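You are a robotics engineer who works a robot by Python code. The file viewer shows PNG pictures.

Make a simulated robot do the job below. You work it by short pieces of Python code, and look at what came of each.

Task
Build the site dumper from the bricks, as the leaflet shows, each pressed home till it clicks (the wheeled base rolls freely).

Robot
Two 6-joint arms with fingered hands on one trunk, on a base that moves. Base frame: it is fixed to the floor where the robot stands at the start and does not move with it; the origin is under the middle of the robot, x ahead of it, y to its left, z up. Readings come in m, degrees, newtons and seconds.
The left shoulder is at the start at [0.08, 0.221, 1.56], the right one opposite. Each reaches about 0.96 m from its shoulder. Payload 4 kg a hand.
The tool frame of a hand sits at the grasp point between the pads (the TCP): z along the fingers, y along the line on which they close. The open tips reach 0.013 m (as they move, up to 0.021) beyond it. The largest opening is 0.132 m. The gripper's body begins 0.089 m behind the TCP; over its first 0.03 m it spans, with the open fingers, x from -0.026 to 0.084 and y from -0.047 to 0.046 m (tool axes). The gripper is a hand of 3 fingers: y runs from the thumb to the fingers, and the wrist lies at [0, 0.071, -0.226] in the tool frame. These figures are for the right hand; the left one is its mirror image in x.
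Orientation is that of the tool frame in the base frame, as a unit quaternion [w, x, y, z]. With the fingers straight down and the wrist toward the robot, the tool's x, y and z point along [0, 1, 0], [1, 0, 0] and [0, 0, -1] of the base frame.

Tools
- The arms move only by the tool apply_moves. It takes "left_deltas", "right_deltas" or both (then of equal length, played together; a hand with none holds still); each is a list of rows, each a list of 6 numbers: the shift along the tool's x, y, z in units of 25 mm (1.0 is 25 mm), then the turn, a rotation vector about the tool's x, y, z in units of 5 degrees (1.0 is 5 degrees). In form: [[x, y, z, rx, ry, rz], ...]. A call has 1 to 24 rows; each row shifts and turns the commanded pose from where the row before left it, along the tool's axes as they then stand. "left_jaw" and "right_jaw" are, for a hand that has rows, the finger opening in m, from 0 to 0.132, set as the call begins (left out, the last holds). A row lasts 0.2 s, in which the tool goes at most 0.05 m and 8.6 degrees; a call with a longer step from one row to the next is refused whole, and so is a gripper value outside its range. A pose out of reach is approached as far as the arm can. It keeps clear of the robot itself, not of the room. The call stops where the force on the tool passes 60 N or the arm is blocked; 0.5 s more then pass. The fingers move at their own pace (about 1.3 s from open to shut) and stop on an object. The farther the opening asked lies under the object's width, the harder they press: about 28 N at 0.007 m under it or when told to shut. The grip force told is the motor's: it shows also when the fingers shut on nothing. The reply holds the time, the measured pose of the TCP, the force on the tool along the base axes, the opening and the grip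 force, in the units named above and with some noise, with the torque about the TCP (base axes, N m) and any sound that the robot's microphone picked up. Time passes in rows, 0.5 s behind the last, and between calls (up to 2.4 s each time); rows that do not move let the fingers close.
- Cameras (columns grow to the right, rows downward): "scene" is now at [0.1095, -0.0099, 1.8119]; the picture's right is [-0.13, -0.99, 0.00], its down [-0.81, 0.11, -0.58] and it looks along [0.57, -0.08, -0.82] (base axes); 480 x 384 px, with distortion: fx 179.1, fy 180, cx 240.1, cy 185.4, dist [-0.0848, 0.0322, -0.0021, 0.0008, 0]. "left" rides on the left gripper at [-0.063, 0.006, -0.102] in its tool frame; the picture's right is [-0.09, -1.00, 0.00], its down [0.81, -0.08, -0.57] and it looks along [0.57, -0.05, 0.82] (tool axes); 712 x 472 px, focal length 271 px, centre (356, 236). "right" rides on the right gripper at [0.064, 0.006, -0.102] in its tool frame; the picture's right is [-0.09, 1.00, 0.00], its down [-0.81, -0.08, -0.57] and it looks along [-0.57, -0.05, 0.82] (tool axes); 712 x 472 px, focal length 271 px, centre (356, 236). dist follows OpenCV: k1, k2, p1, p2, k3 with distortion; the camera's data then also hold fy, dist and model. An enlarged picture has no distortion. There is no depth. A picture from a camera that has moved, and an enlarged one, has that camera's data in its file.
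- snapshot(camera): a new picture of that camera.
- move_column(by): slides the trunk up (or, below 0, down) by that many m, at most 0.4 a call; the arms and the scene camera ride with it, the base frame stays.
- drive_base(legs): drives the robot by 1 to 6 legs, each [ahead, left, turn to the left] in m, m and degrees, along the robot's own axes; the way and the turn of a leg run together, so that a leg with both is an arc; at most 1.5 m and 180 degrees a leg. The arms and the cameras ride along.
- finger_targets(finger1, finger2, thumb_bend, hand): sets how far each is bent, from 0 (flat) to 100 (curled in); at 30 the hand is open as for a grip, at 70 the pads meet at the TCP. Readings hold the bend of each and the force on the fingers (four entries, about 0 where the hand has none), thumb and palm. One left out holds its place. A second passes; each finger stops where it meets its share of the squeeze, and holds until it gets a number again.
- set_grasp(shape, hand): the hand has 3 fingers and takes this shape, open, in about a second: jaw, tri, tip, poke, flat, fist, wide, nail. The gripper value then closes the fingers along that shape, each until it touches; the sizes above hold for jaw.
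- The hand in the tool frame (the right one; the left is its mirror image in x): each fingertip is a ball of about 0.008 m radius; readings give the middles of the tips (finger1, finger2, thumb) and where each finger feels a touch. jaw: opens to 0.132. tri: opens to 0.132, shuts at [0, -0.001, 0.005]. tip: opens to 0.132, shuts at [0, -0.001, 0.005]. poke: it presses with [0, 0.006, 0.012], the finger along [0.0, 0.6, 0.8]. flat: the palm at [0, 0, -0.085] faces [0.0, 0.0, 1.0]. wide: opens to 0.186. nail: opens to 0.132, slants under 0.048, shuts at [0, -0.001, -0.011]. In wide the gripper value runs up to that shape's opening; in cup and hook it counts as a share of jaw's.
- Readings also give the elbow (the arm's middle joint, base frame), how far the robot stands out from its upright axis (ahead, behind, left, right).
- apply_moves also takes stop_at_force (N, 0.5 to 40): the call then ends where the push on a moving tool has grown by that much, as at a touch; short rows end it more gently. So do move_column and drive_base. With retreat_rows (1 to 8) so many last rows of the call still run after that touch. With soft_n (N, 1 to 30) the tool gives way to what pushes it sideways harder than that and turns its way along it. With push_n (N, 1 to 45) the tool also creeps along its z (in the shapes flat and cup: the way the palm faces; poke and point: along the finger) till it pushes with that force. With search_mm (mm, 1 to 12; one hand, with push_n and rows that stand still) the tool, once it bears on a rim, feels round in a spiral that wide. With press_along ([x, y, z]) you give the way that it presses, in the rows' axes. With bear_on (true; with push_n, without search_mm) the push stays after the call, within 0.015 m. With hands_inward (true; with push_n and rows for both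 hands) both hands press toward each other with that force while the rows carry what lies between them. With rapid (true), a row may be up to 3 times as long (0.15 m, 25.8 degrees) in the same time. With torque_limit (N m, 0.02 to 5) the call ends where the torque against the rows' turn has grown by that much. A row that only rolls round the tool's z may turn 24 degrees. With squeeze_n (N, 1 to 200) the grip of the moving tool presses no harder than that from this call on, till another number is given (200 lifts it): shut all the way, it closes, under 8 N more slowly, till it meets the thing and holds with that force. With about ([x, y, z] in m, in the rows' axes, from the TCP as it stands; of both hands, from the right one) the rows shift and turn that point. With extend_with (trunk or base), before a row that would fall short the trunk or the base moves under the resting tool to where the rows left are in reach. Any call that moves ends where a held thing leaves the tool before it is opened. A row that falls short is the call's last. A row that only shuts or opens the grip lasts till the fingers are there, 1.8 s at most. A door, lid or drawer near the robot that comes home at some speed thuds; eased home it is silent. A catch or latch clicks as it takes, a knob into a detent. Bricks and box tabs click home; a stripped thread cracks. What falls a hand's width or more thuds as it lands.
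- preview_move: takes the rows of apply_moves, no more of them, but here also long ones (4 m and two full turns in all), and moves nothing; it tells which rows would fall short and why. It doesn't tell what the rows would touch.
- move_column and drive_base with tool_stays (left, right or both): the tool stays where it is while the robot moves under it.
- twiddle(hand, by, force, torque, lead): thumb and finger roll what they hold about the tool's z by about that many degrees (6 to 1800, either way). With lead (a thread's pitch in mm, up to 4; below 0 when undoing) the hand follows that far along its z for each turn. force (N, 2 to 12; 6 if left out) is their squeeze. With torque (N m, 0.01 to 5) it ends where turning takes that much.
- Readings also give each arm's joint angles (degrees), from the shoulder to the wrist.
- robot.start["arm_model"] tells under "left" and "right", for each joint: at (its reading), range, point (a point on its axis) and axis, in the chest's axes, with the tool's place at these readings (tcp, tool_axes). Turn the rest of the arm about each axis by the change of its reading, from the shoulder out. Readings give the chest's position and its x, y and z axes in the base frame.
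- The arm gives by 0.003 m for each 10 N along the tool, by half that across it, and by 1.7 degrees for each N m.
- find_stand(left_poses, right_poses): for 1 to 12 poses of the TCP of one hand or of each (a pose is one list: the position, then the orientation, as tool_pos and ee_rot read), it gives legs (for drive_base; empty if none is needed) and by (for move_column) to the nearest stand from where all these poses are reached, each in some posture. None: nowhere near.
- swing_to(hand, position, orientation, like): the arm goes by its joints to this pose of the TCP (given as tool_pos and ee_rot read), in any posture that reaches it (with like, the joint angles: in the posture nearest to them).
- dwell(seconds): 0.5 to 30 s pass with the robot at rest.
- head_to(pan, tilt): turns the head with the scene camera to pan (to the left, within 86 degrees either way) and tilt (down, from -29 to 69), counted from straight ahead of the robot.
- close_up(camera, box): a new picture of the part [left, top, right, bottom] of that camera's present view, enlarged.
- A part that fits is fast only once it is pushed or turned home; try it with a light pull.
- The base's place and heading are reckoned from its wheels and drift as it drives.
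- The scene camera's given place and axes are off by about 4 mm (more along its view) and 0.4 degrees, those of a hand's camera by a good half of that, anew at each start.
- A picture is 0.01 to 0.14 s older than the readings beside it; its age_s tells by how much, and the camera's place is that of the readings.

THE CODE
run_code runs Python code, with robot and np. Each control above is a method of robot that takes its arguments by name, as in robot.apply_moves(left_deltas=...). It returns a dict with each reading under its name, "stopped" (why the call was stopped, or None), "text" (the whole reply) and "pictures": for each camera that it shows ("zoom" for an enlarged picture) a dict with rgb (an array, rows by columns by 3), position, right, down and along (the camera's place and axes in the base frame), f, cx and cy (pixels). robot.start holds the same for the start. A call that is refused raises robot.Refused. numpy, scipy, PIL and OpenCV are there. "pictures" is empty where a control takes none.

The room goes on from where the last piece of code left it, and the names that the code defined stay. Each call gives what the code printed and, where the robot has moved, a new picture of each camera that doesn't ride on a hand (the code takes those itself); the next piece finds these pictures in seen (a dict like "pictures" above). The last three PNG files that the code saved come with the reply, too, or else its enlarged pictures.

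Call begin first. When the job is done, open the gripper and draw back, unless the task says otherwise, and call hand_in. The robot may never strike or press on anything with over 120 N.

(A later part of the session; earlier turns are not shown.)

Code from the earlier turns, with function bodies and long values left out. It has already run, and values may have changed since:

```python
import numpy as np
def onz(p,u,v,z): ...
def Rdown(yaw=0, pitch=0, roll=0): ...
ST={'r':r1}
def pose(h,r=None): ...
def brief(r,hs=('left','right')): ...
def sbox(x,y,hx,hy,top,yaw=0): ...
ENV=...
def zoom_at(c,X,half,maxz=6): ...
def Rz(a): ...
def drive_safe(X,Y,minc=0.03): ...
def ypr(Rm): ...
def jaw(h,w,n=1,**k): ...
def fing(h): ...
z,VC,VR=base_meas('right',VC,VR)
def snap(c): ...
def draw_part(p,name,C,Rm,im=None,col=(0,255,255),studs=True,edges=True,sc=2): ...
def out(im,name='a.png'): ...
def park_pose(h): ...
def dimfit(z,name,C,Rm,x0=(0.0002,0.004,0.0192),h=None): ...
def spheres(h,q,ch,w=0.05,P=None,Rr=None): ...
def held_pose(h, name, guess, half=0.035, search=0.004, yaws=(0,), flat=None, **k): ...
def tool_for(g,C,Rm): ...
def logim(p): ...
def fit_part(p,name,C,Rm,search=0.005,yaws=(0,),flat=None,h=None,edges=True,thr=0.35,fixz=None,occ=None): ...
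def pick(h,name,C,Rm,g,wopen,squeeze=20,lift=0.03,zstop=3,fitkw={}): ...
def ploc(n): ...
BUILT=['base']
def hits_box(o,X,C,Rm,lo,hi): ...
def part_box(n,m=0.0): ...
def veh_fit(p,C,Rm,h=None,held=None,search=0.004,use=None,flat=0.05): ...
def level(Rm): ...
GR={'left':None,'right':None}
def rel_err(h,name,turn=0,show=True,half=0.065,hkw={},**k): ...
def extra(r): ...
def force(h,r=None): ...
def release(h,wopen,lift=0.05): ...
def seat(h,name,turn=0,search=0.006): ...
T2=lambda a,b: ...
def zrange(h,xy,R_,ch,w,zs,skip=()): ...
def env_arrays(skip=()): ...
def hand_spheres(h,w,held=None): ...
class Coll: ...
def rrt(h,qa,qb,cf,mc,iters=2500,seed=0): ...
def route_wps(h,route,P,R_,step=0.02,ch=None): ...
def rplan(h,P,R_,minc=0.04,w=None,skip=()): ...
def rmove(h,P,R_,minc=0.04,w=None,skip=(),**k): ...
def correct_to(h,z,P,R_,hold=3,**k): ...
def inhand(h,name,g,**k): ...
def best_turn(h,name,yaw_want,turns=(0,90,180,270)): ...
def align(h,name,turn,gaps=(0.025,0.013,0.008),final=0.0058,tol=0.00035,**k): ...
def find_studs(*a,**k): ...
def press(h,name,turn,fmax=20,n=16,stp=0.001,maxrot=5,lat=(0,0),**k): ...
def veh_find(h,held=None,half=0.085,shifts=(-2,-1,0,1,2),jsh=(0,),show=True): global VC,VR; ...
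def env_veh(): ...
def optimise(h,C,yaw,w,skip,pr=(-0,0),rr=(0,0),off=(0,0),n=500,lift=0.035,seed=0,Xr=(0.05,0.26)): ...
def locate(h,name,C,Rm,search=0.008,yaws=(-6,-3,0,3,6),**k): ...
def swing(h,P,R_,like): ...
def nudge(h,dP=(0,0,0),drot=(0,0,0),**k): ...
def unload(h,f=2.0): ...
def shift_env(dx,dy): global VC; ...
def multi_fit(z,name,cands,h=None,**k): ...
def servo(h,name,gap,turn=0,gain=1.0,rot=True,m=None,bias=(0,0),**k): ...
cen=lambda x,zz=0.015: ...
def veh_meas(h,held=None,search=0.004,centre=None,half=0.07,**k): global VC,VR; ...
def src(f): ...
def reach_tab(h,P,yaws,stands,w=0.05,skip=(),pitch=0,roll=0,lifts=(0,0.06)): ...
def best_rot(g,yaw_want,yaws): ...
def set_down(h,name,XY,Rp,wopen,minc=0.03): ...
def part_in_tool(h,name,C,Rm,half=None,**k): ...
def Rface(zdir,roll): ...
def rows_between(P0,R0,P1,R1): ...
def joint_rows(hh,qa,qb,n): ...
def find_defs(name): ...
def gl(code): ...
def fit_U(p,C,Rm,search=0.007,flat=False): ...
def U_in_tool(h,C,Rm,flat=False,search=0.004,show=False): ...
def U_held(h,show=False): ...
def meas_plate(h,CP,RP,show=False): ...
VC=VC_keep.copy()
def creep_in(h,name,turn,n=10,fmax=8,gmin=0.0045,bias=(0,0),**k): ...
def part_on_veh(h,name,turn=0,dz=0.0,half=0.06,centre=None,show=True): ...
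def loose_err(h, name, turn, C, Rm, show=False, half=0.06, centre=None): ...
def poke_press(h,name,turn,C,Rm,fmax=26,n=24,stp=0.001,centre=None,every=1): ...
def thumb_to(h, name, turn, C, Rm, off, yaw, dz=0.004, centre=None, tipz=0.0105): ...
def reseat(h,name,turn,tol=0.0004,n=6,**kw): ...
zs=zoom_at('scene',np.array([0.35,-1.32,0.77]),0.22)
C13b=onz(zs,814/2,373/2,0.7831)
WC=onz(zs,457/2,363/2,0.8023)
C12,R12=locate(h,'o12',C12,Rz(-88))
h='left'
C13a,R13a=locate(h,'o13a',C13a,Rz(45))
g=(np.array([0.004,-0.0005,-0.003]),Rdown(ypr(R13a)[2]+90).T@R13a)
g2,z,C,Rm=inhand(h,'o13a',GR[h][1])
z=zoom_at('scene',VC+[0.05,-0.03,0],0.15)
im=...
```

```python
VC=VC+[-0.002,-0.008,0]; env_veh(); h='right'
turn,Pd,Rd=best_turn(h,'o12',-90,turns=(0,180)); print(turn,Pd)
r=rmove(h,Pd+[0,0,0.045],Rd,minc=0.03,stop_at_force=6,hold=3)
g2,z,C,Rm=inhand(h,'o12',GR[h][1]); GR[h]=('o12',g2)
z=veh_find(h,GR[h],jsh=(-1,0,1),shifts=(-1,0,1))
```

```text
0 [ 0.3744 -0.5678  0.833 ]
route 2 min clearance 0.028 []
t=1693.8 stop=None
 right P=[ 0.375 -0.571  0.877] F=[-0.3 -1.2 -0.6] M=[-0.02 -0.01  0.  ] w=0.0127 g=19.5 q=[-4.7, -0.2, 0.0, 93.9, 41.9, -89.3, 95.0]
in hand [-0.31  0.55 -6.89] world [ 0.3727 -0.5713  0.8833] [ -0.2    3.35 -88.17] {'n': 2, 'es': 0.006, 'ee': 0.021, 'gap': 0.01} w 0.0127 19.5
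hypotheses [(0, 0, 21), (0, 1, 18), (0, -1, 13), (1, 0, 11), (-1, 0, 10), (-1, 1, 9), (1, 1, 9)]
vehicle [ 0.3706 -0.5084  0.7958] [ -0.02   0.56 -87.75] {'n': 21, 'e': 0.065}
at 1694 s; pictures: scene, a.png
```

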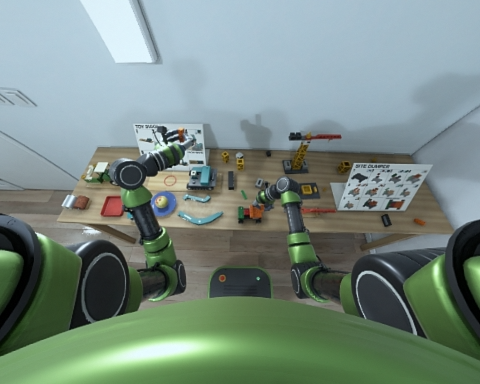

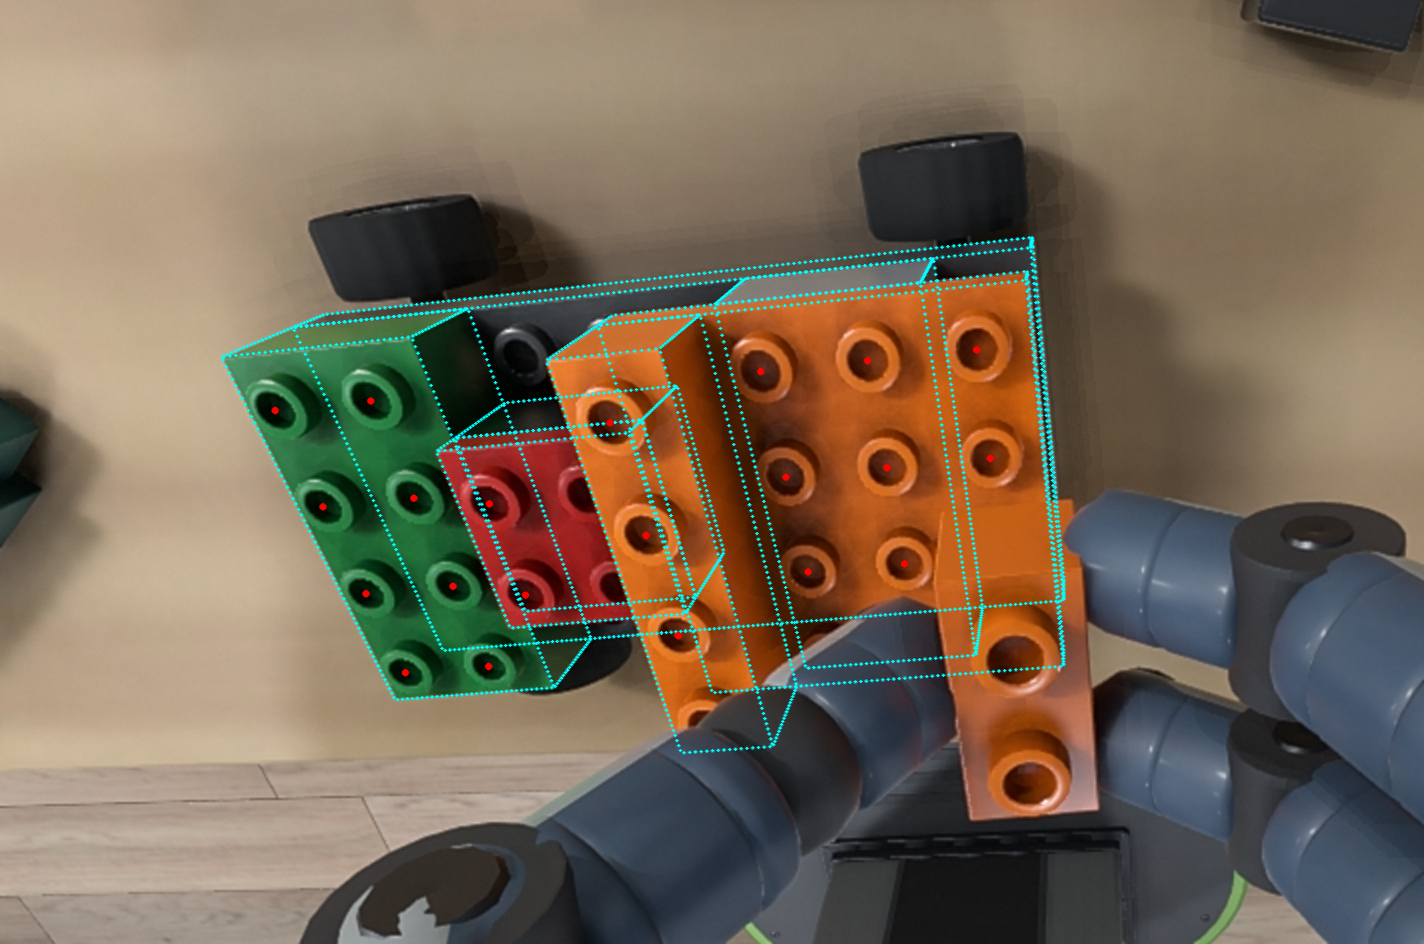

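```python
kw=dict(centre=cen(0.025,0.028),half=0.06)
def align2(h,name,turn,gaps=(0.025,0.013,0.008),final=0.0056,tol=0.00035,bias=(0,0),n=8,**k):
    for gp,gn in zip(gaps,(1,0.8,0.6,0.6,0.6)): servo(h,name,gp,turn=turn,gain=gn,bias=bias,**k)
    m=rel_err(h,name,turn,**k)
    for it in range(n):
        if np.linalg.norm(m[0][:2]-bias)<tol and m[0][2]<final+0.0012 and np.abs(m[1]).max()<1.3: break
        servo(h,name,final,turn=turn,gain=0.55,rot=np.abs(m[1]).max()>1.0,m=m,bias=bias); m=rel_err(h,name,turn,**k)
    return m
m=align2(h,'o12',turn,bias=(0,-0.0002),**kw); fing(h); print(GR[h][1][0]*1000, ypr(pose(h)[1]))
```

```text
err i,j,gap [ 4.97 -0.41 43.36] rot [-0.12  2.76 -0.42] held {'n': 2, 'es': 0.004, 'ee': 0.019, 'gap': 0.03} veh {'n': 22, 'e': 0.087, 'tilt': [-0.06, 0.53]}
err i,j,gap [-2.21 -2.22 25.99] rot [-0.17  0.22  0.06] held {'n': 2, 'es': 0.005, 'ee': 0.019, 'gap': 0.02} veh {'n': 20, 'e': 0.093, 'tilt': [-0.12, 0.51]}
err i,j,gap [ 0.51  1.23 11.92] rot [ 0.25 -0.33  0.09] held {'n': 2, 'es': 0.001, 'ee': 0.021, 'gap': 0.06} veh {'n': 16, 'e': 0.075, 'tilt': [-0.06, 0.47]}
err i,j,gap [ 0.41 -0.11  7.23] rot [0.16 0.29 0.07] held {'n': 2, 'es': 0.002, 'ee': 0.023, 'gap': 0.06} veh {'n': 15, 'e': 0.067, 'tilt': [-0.09, 0.56]}
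err i,j,gap [-0.7   0.37  6.05] rot [0.16 0.35 0.05] held {'n': 2, 'es': 0.002, 'ee': 0.023, 'gap': 0.06} veh {'n': 17, 'e': 0.081, 'tilt': [-0.01, 0.45]}
err i,j,gap [ 0.22 -0.72  5.55] rot [0.12 0.24 0.08] held {'n': 2, 'es': 0.002, 'ee': 0.018, 'gap': 0.04} veh {'n': 18, 'e': 0.1, 'tilt': [0.01, 0.4]}
err i,j,gap [-0.   -0.87  5.96] rot [0.14 0.24 0.07] held {'n': 2, 'es': 0.002, 'ee': 0.02, 'gap': 0.06} veh {'n': 18, 'e': 0.095, 'tilt': [0.0, 0.4]}
err i,j,gap [-0.2  -0.04  5.14] rot [0.13 0.27 0.04] held {'n': 2, 'es': 0.002, 'ee': 0.015, 'gap': 0.05} veh {'n': 17, 'e': 0.085, 'tilt': [-0.03, 0.43]}
   tips [[0.0116, 0.0128, 0.005], [-0.0116, 0.0131, 0.0048], [-0.0007, -0.0125, 0.0025]] ff [10.0, 9.9, 0.0, 0.0, 19.9, 0.0] {'right_touch': [[0.012, 0.0071, 0.0042], [-0.0122, 0.0091, 0.0035], [-0.0001, -0.0075, 0.0031]]}
[-0.2623  0.5606 -6.975 ] [179.5   -1.03   2.1 ]
at 1703 s; pictures: scene, a.png
```

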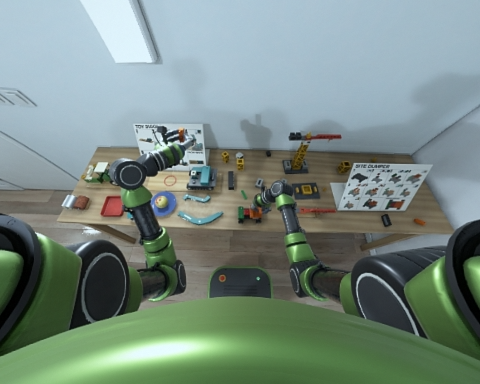

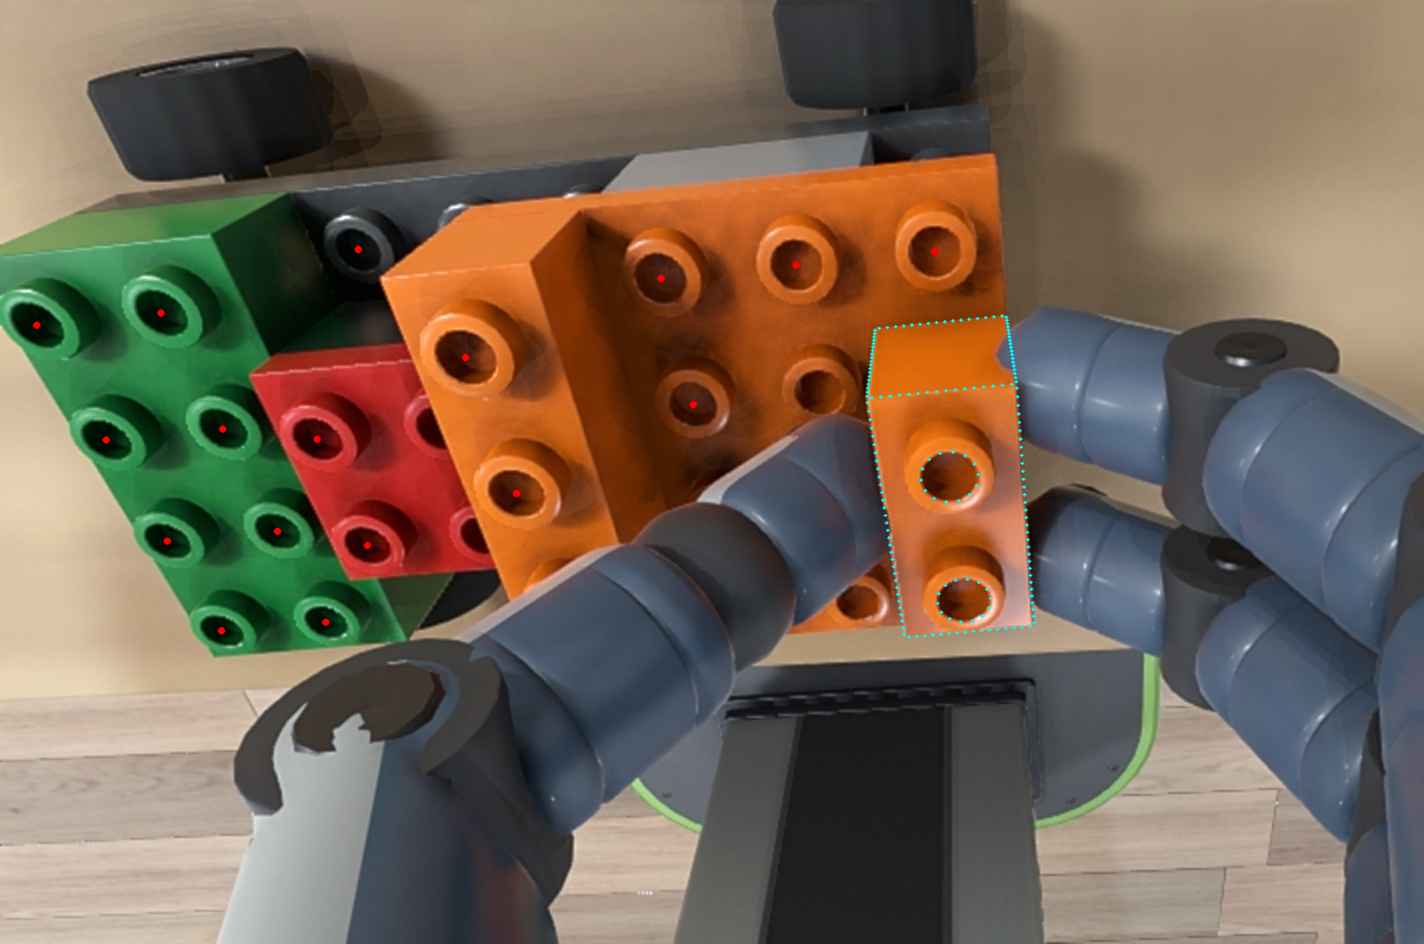

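```python
def press2(h,name,turn,fmax=14,n=16,bias=(0,0),maxrot=5,maxtilt=2.0,tol=0.0005,**k):
    m=rel_err(h,name,turn,show=False,**k); F=force(h)
    for i in range(n):
        e=m[0]; le=e[:2]-np.array(bias); d=np.array([0,0,-0.001])
        if e[2]>0.0031 and np.linalg.norm(le)>tol:
            d=VR@np.r_[-le*0.65,0]; d[2]=0.0006 if F[2]>2.5 else 0
        r=nudge(h,d,hold=2); F=force(h); print(i,'v' if d[2]<0 else '>',F.round(1),extra(r),end=' ')
        m=rel_err(h,name,turn,**k)
        if F[2]>fmax or 'click' in r['text'] or np.linalg.norm(m[0][:2])>0.0025 or np.abs(m[1]).max()>maxrot or np.abs(ypr(VR)[:2]).max()>maxtilt: break
    return 'click' in r['text']
ok=press2(h,'o12',turn,fmax=11,bias=(0,-0.0001),**kw); print(ok,GR[h][1][0]*1000); fing(h)
```

```text
err i,j,gap [-0.21 -0.    5.2 ] rot [0.13 0.28 0.06] held {'n': 2, 'es': 0.003, 'ee': 0.019, 'gap': 0.06} veh {'n': 17, 'e': 0.086, 'tilt': [-0.03, 0.43]}
0 v [-0.8 -0.3 -0.7]  err i,j,gap [-0.42 -0.12  4.6 ] rot [0.13 0.36 0.01] held {'n': 2, 'es': 0.003, 'ee': 0.019, 'gap': 0.07} veh {'n': 16, 'e': 0.073, 'tilt': [-0.05, 0.39]}
1 v [-0.8 -0.3  1.3]  err i,j,gap [ 0.07 -0.36  4.01] rot [-0.64  0.29 -0.29] held {'n': 2, 'es': 0.003, 'ee': 0.022, 'gap': 0.05} veh {'n': 14, 'e': 0.055, 'tilt': [-0.07, 0.54]}
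2 v [-1.3 -0.3  1.5]  err i,j,gap [ 0.03 -0.38  3.75] rot [-0.78  0.29 -0.43] held {'n': 2, 'es': 0.003, 'ee': 0.025, 'gap': 0.04} veh {'n': 17, 'e': 0.086, 'tilt': [-0.11, 0.47]}
3 v [-1.4 -0.1  2.7]  err i,j,gap [ 0.03 -0.35  3.49] rot [-0.63  0.27 -0.41] held {'n': 2, 'es': 0.004, 'ee': 0.025, 'gap': 0.04} veh {'n': 17, 'e': 0.086, 'tilt': [-0.11, 0.5]}
4 v [-1.2 -0.1  3.8]  err i,j,gap [ 0.05 -0.38  3.27] rot [-0.56  0.27 -0.38] held {'n': 2, 'es': 0.003, 'ee': 0.023, 'gap': 0.05} veh {'n': 17, 'e': 0.083, 'tilt': [-0.05, 0.43]}
5 v [-1.4 -0.5  7.6]  err i,j,gap [ 0.02 -0.38  2.83] rot [-0.79  0.4  -0.41] held {'n': 2, 'es': 0.002, 'ee': 0.018, 'gap': 0.05} veh {'n': 17, 'e': 0.09, 'tilt': [-0.04, 0.54]}
6 v [-1.  -1.5  6.7]  err i,j,gap [ 0.05 -0.44  2.82] rot [-0.86  0.42 -0.43] held {'n': 2, 'es': 0.004, 'ee': 0.02, 'gap': 0.02} veh {'n': 17, 'e': 0.099, 'tilt': [-0.03, 0.54]}
7 v [-3.3 -0.4 10.2]  err i,j,gap [ 0.   -0.38  2.67] rot [-1.02  0.53 -0.42] held {'n': 2, 'es': 0.003, 'ee': 0.017, 'gap': 0.04} veh {'n': 16, 'e': 0.094, 'tilt': [-0.01, 0.55]}
8 v [-3.1 -0.2 13.1]  err i,j,gap [ 0.02 -0.33  2.68] rot [-1.05  0.66 -0.38] held {'n': 2, 'es': 0.003, 'ee': 0.019, 'gap': 0.06} veh {'n': 16, 'e': 0.088, 'tilt': [-0.02, 0.46]}
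False [-0.1098  0.7702 -7.4809]
   tips [[0.0116, 0.0128, 0.005], [-0.0109, 0.0128, 0.0046], [-0.0007, -0.0125, 0.0025]] ff [10.6, 11.1, 0.1, 0.1, 28.8, 0.1] {'right_touch': [[0.0111, 0.0085, 0.0041], [-0.0121, 0.0079, 0.0044], [0.0014, -0.0091, 0.0059]]}
at 1711 s; pictures: scene, a.png
```

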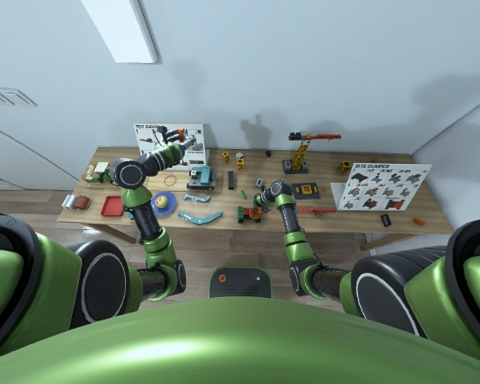

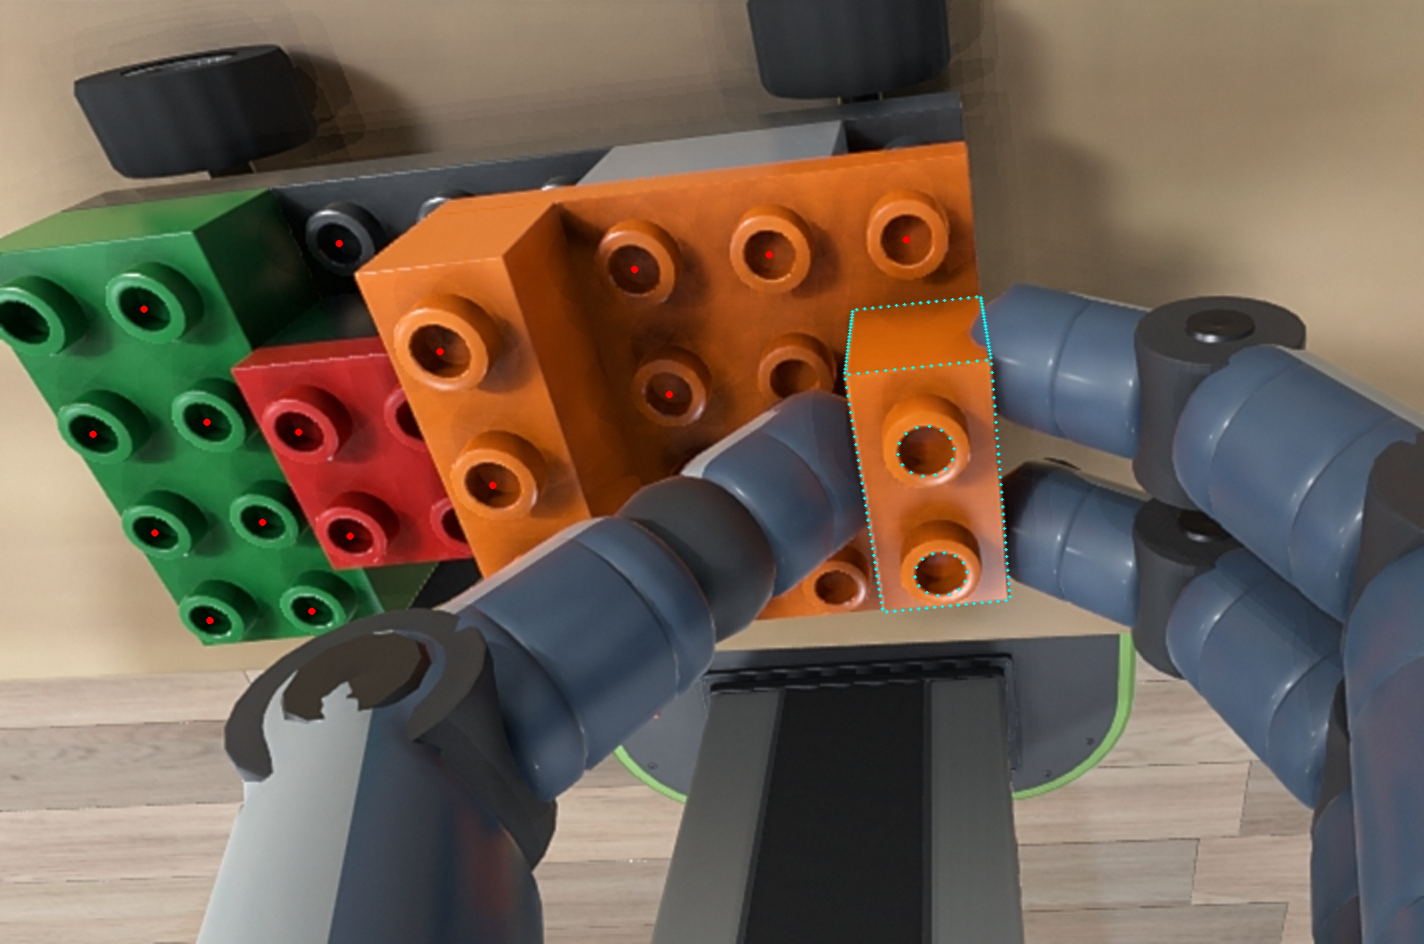

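```python
def regrip(h,name,turn,up,wopen,squeeze,**kw):
    unload(h,1.5); g=GR[h][1]
    r=jaw(h,wopen,n=2); r=nudge(h,(0,0,up),step=0.002,hold=2); GR[h]=(name,(g[0]+[0,0,up],g[1]))
    m=rel_err(h,name,turn,show=False,**kw); g=GR[h][1]; print('open, in tool',g[0]*1000); fing(h)
    tp=np.array(ST['r'][h+'_fingertips']); mid=(tp[2,1]+tp[:2,1].mean())/2
    P,R_=pose(h); dy=g[0][1]-mid
    if abs(dy)>0.0008:
        nudge(h,R_@[0,dy*0.8,0],hold=2); m=rel_err(h,name,turn,show=False,**kw); print('in tool',GR[h][1][0]*1000)
    r=jaw(h,0.0,n=3,squeeze_n=squeeze); brief(r,(h,)); fing(h)
    m=rel_err(h,name,turn,**kw); print('in tool',GR[h][1][0]*1000); return m
m=regrip(h,'o12',turn,0.0042,0.023,18,**kw)
```

```text
unloaded [-0.1  0.2  0.5]
err i,j,gap [ 0.05 -0.51  2.31] rot [-1.2   0.54 -0.23] held {'n': 2, 'es': 0.004, 'ee': 0.032, 'gap': 0.01} veh {'n': 17, 'e': 0.09, 'tilt': [-0.18, 0.42]}
open, in tool [-0.4173 -1.6515 -3.344 ]
   tips [[0.0119, 0.0193, 0.0048], [-0.0121, 0.0194, 0.0042], [-0.0004, -0.0205, 0.0037]] ff [0.1, 0.0, 0.1, 0.1, 0.0, 0.0] {}
err i,j,gap [ 0.02 -0.48  2.36] rot [-1.15  0.61 -0.25] held {'n': 2, 'es': 0.004, 'ee': 0.027, 'gap': 0.02} veh {'n': 17, 'e': 0.093, 'tilt': [-0.17, 0.42]}
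in tool [-0.3001 -1.4449 -2.8712]
t=1717.7 stop=None
 right P=[ 0.3735 -0.5632  0.8398] F=[0.7 0.1 0.3] M=[ 0.01 -0.02  0.04] w=0.0116 g=18.0 q=[-7.3, 0.6, 0.0, 87.3, 39.4, -83.6, 92.8]
   tips [[0.0125, 0.0124, 0.0051], [-0.0115, 0.013, 0.0054], [-0.0001, -0.014, 0.0028]] ff [9.1, 8.2, 0.1, 0.0, 17.1, 0.0] {'right_touch': [[0.0123, 0.0082, 0.0049], [-0.0124, 0.0079, 0.0055], [0.0004, -0.0081, 0.0032]]}
err i,j,gap [ 0.01 -0.43  2.63] rot [-1.22  1.9  -0.08] held {'n': 2, 'es': 0.002, 'ee': 0.019, 'gap': 0.05} veh {'n': 15, 'e': 0.069, 'tilt': [-0.01, 0.38]}
in tool [-0.1446  0.5668 -3.7745]
at 1718 s; pictures: scene, a.png
```

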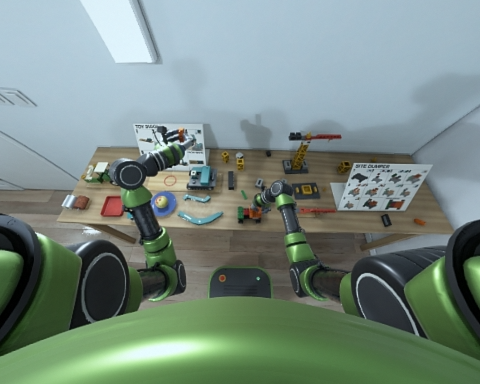

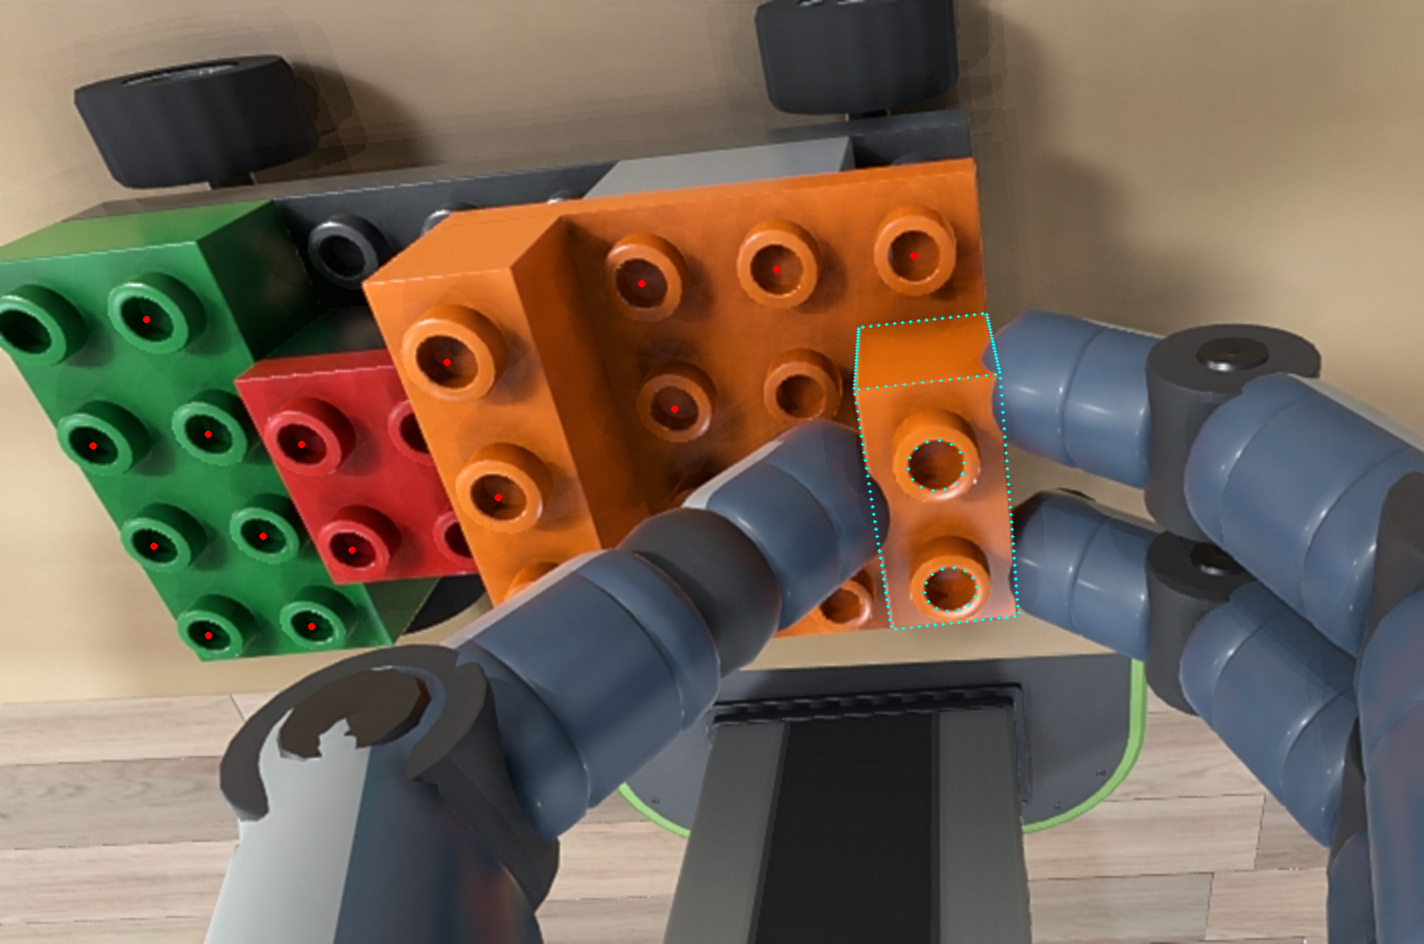

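```python
nudge(h,(0,0,0),-VR@np.array([0,1.2,0]),hold=2)
ok=press2(h,'o12',turn,fmax=13,bias=(0,-0.0003),n=12,**kw); print(ok,GR[h][1][0]*1000); fing(h)
```

```text
err i,j,gap [ 0.03 -0.38  2.76] rot [-1.23  1.77 -0.07] held {'n': 2, 'es': 0.002, 'ee': 0.021, 'gap': 0.06} veh {'n': 15, 'e': 0.075, 'tilt': [-0.09, 0.17]}
0 v [-1.6 -0.8  1. ]  err i,j,gap [-0.03 -0.3   2.79] rot [-1.13  1.57 -0.12] held {'n': 2, 'es': 0.001, 'ee': 0.02, 'gap': 0.08} veh {'n': 16, 'e': 0.086, 'tilt': [-0.05, 0.39]}
1 v [ 1.1 -0.9  0.8]  err i,j,gap [ 0.   -0.34  2.71] rot [-1.09  1.47 -0.18] held {'n': 2, 'es': 0.003, 'ee': 0.024, 'gap': 0.07} veh {'n': 16, 'e': 0.085, 'tilt': [-0.05, 0.41]}
2 v [ 1.5 -1.   1.9]  err i,j,gap [ 0.02 -0.32  2.74] rot [-1.    1.3  -0.09] held {'n': 2, 'es': 0.003, 'ee': 0.026, 'gap': 0.07} veh {'n': 16, 'e': 0.089, 'tilt': [-0.06, 0.43]}
3 v [ 1.1 -0.1  5.2]  err i,j,gap [-0.03 -0.49  2.1 ] rot [-1.44  1.24 -0.08] held {'n': 2, 'es': 0.003, 'ee': 0.025, 'gap': 0.05} veh {'n': 16, 'e': 0.088, 'tilt': [-0.06, 0.47]}
4 v [ 0.4 -0.6  4.1]  err i,j,gap [-0.03 -0.48  2.04] rot [-1.44  1.19 -0.04] held {'n': 2, 'es': 0.001, 'ee': 0.026, 'gap': 0.05} veh {'n': 16, 'e': 0.086, 'tilt': [-0.04, 0.45]}
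5 v [-1.3  0.6  5.9]  err i,j,gap [ 0.02 -0.53  0.53] rot [-1.85  0.84 -0.  ] held {'n': 2, 'es': 0.002, 'ee': 0.032, 'gap': 0.05} veh {'n': 17, 'e': 0.094, 'tilt': [-0.11, 0.37]}
6 v [-0.4 -0.2  7.4]  err i,j,gap [-0.05 -0.55  0.15] rot [-1.16  0.6  -0.03] held {'n': 2, 'es': 0.001, 'ee': 0.025, 'gap': 0.06} veh {'n': 17, 'e': 0.095, 'tilt': [-0.11, 0.52]}
7 v [-3.3 -0.4 10.3] heard: click err i,j,gap [-0.04 -0.56  0.13] rot [-1.1   0.16  0.05] held {'n': 2, 'es': 0.001, 'ee': 0.03, 'gap': 0.04} veh {'n': 17, 'e': 0.113, 'tilt': [-0.21, 1.22]}
True [-0.3655  0.5804 -4.7353]
   tips [[0.0125, 0.0124, 0.0051], [-0.0125, 0.013, 0.0046], [-0.0001, -0.014, 0.0028]] ff [10.1, 9.6, 0.0, 0.0, 22.5, 0.1] {'right_touch': [[0.0115, 0.0082, 0.0036], [-0.0123, 0.0081, 0.0041], [0.0, -0.0091, 0.0046]]}
at 1725 s; pictures: scene, a.png
```

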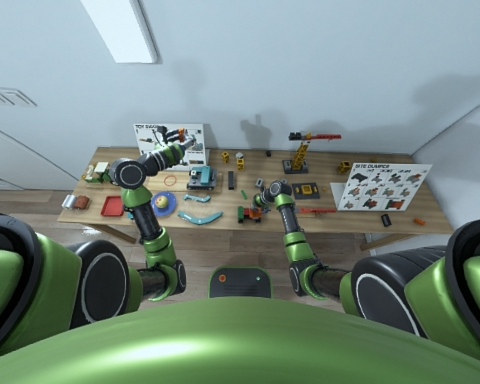

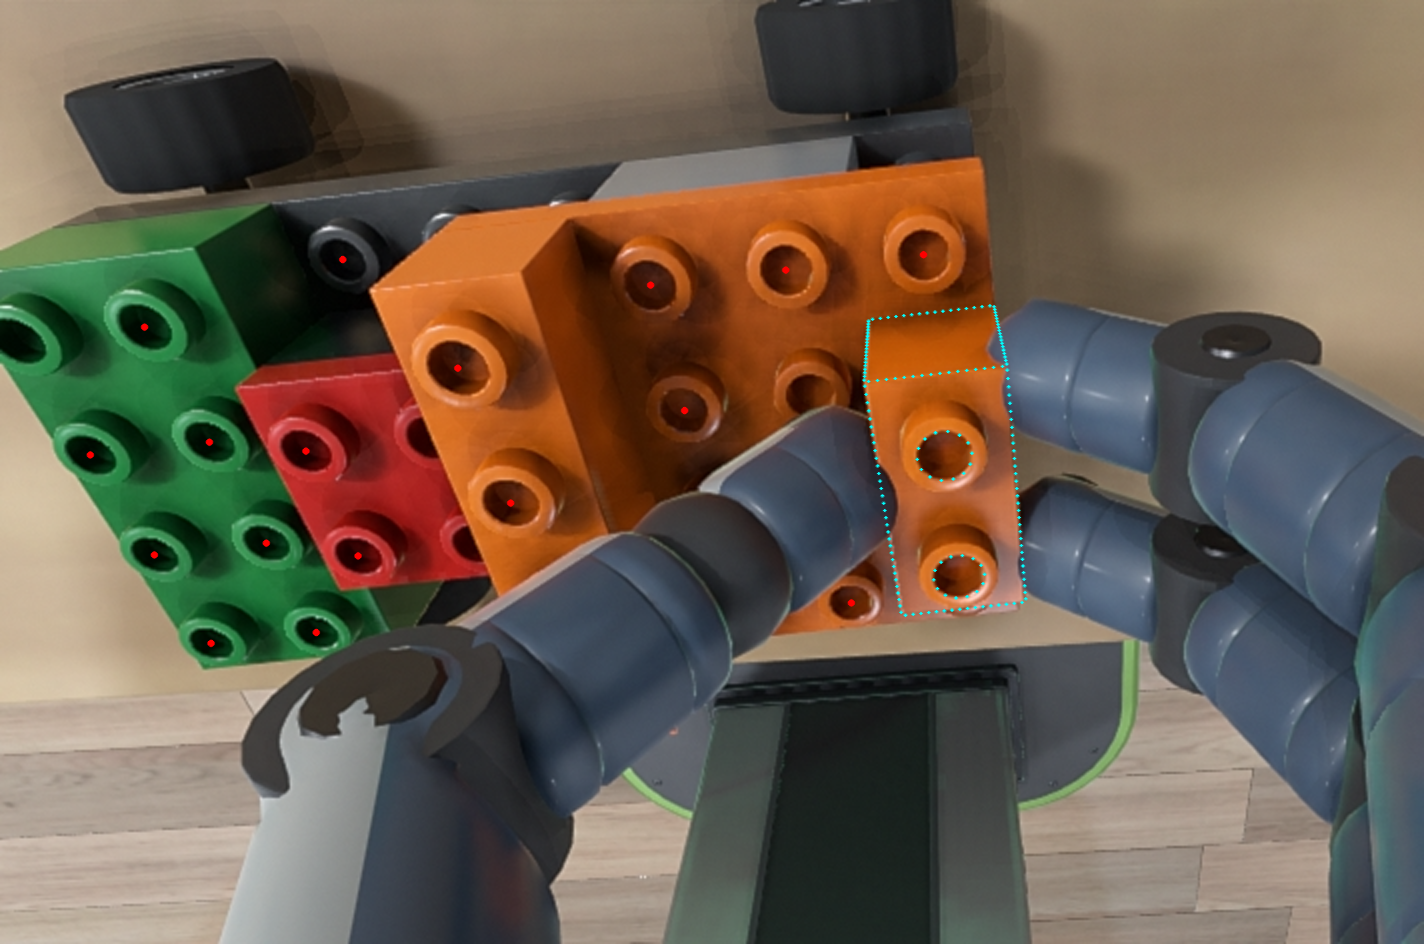

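```python
release(h,0.026,lift=0.055); BUILT.append('o12'); z=veh_find(h,shifts=(0,))
e,er,C,Rm=loose_err(h,'o12',turn,VC+VR@ploc('o12'),VR@Rz(turn),centre=cen(0.02,0.024),half=0.07)
r=rmove(h,*park_pose(h),minc=0.035,stop_at_force=6)
h='left'; turn,Pd,Rd=best_turn(h,'o13a',180,turns=(0,180)); print(turn,Pd,(VR.T@(Pd-VC))/0.016+[3.5,1.5,0])
r=rmove(h,Pd+[0,0,0.05],Rd,minc=0.03,stop_at_force=6,hold=3)
g2,z,C,Rm=inhand(h,'o13a',GR[h][1]); GR[h]=('o13a',g2)
z=veh_find(h,GR[h],jsh=(-1,0,1),shifts=(-1,0,1))
```

```text
released [-0.7 -0.2 -0.6] 
t=1730.1 stop=None
 right P=[ 0.3746 -0.5644  0.8913] F=[-0.2  0.2  0.4] M=[-0.02  0.04  0.02] w=0.0273 g=0.1 q=[-8.0, 0.2, 0.0, 96.7, 38.0, -90.4, 99.0]
hypotheses [(0, 0, 24)]
vehicle [ 0.3706 -0.5061  0.7961] [ -0.12   0.43 -87.54] {'n': 24, 'e': 0.09}
o12 err [ 0.13 -0.59 -0.35] rot [-0.83 -0.22 -0.05] in tool [-1.7 -1.4 51.5] 2 0.009 {'n': 24, 'e': 0.094, 'tilt': [-0.13, 0.41]}
route 2 min clearance 0.035 []
t=1748.6 stop=None
 right P=[ 0.4694 -0.6678  1.2868] F=[ 0.1  0.8 -0.2] M=[ 0.01  0.02 -0.03] w=0.0273 g=0.0 q=[14.1, -0.1, 0.0, 142.9, 55.1, -85.6, 69.5]
180 [ 0.3473 -0.5435  0.8358] [ 5.755  -0.0644  2.4865]
route 2 min clearance 0.015 []
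t=1776.2 stop=None
 left P=[ 0.3468 -0.5431  0.8866] F=[-0.  -0.1 -0.9] M=[-0.02 -0.01 -0.01] w=0.0122 g=21.8 q=[-47.5, 6.0, 0.0, 88.6, -32.7, -70.6, -125.3]
in hand [ 3.98 -0.73 -4.74] world [ 0.3489 -0.5459  0.8895] [-1.01 -0.48 92.27] {'n': 3, 'es': 0.004, 'ee': 0.047, 'gap': 0.02} w 0.0122 21.8
hypotheses [(0, 0, 15), (0, 1, 9), (0, -1, 7), (1, 0, 7)]
vehicle [ 0.372  -0.5075  0.7968] [ -0.56   0.5  -87.64] {'n': 15, 'e': 0.116}
at 1776 s; pictures: scene, a.png
```

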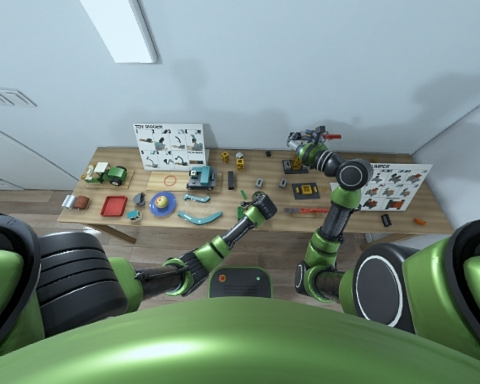

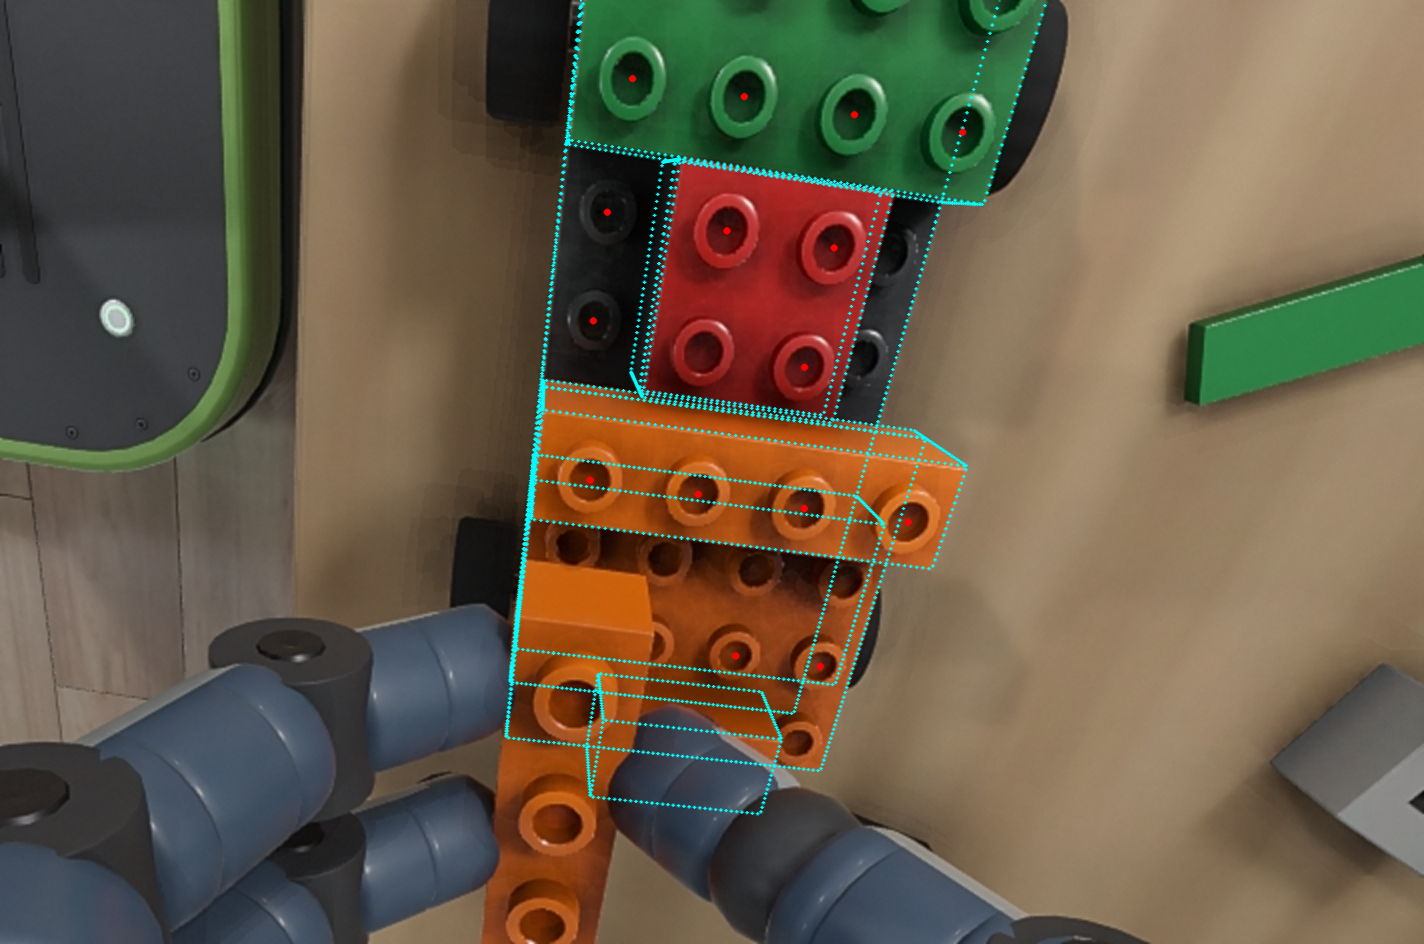

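```python
kw=dict(centre=cen(0.0,0.03),half=0.06)
b1=(0.0015,-0.0015)
servo(h,'o13a',0.03,turn=turn,bias=b1,**kw); servo(h,'o13a',0.025,turn=turn,gain=0.7,bias=b1,**kw)
m=rel_err(h,'o13a',turn,**kw)
for it in range(3):
    if m[0][0]>0.0009 and m[0][1]<-0.0009 and np.abs(m[1]).max()<1: break
    servo(h,'o13a',0.024,turn=turn,gain=0.6,bias=b1,m=m); m=rel_err(h,'o13a',turn,**kw)
servo(h,'o13a',0.015,turn=turn,gain=0.4,bias=b1,m=m)
m=align2(h,'o13a',turn,gaps=(),bias=(0.0007,-0.0006),final=0.009,tol=0.0005,**kw); print(force(h))
m=align2(h,'o13a',turn,gaps=(),bias=(0.0002,-0.0002),**kw); print(force(h)); fing(h); print(GR[h][1][0]*1000)
```

```text
err i,j,gap [-3.4  -0.92 48.15] rot [ 1.46 -0.   -0.1 ] held {'n': 3, 'es': 0.007, 'ee': 0.047, 'gap': 0.02} veh {'n': 13, 'e': 0.101, 'tilt': [-0.48, 0.53]}
err i,j,gap [ 2.   -1.04 30.7 ] rot [ 0.42  0.16 -0.16] held {'n': 3, 'es': 0.011, 'ee': 0.047, 'gap': 0.02} veh {'n': 13, 'e': 0.124, 'tilt': [-0.56, 0.46]}
err i,j,gap [ 2.05 -1.52 24.55] rot [-0.05 -0.21 -0.12] held {'n': 3, 'es': 0.006, 'ee': 0.052, 'gap': 0.02} veh {'n': 14, 'e': 0.152, 'tilt': [-0.55, 0.35]}
err i,j,gap [ 1.   -2.44 14.33] rot [-0.15  0.09  0.26] held {'n': 3, 'es': 0.007, 'ee': 0.062, 'gap': -0.0} veh {'n': 12, 'e': 0.111, 'tilt': [-0.49, 0.41]}
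err i,j,gap [ 0.09 -1.71  8.65] rot [-0.3   0.39  0.31] held {'n': 3, 'es': 0.009, 'ee': 0.058, 'gap': 0.01} veh {'n': 13, 'e': 0.12, 'tilt': [-0.58, 0.25]}
err i,j,gap [ 0.48 -0.24  8.82] rot [-0.11  0.09  0.36] held {'n': 3, 'es': 0.009, 'ee': 0.055, 'gap': -0.04} veh {'n': 12, 'e': 0.112, 'tilt': [-0.7, 0.3]}
[-0.3694 -0.1831 -0.7   ]
err i,j,gap [ 0.42 -0.21  8.87] rot [-0.03  0.13  0.39] held {'n': 3, 'es': 0.008, 'ee': 0.055, 'gap': -0.03} veh {'n': 12, 'e': 0.112, 'tilt': [-0.71, 0.31]}
err i,j,gap [ 0.19 -0.34  6.28] rot [-0.09  0.27  0.4 ] held {'n': 3, 'es': 0.008, 'ee': 0.059, 'gap': -0.03} veh {'n': 13, 'e': 0.117, 'tilt': [-0.57, 0.3]}
[ 0.4683  0.5298 -0.2   ]
   tips [[-0.0117, 0.0117, 0.0052], [0.0119, 0.013, 0.0036], [0.0001, -0.0134, 0.0028]] ff [11.2, 9.8, 0.0, 0.0, 20.9, 0.0] {'left_touch': [[-0.0113, 0.007, 0.0045], [0.0122, 0.0077, 0.0048], [0.0, -0.0081, 0.0038]]}
[ 4.0538 -0.6464 -4.6853]
at 1785 s; pictures: scene, a.png
```

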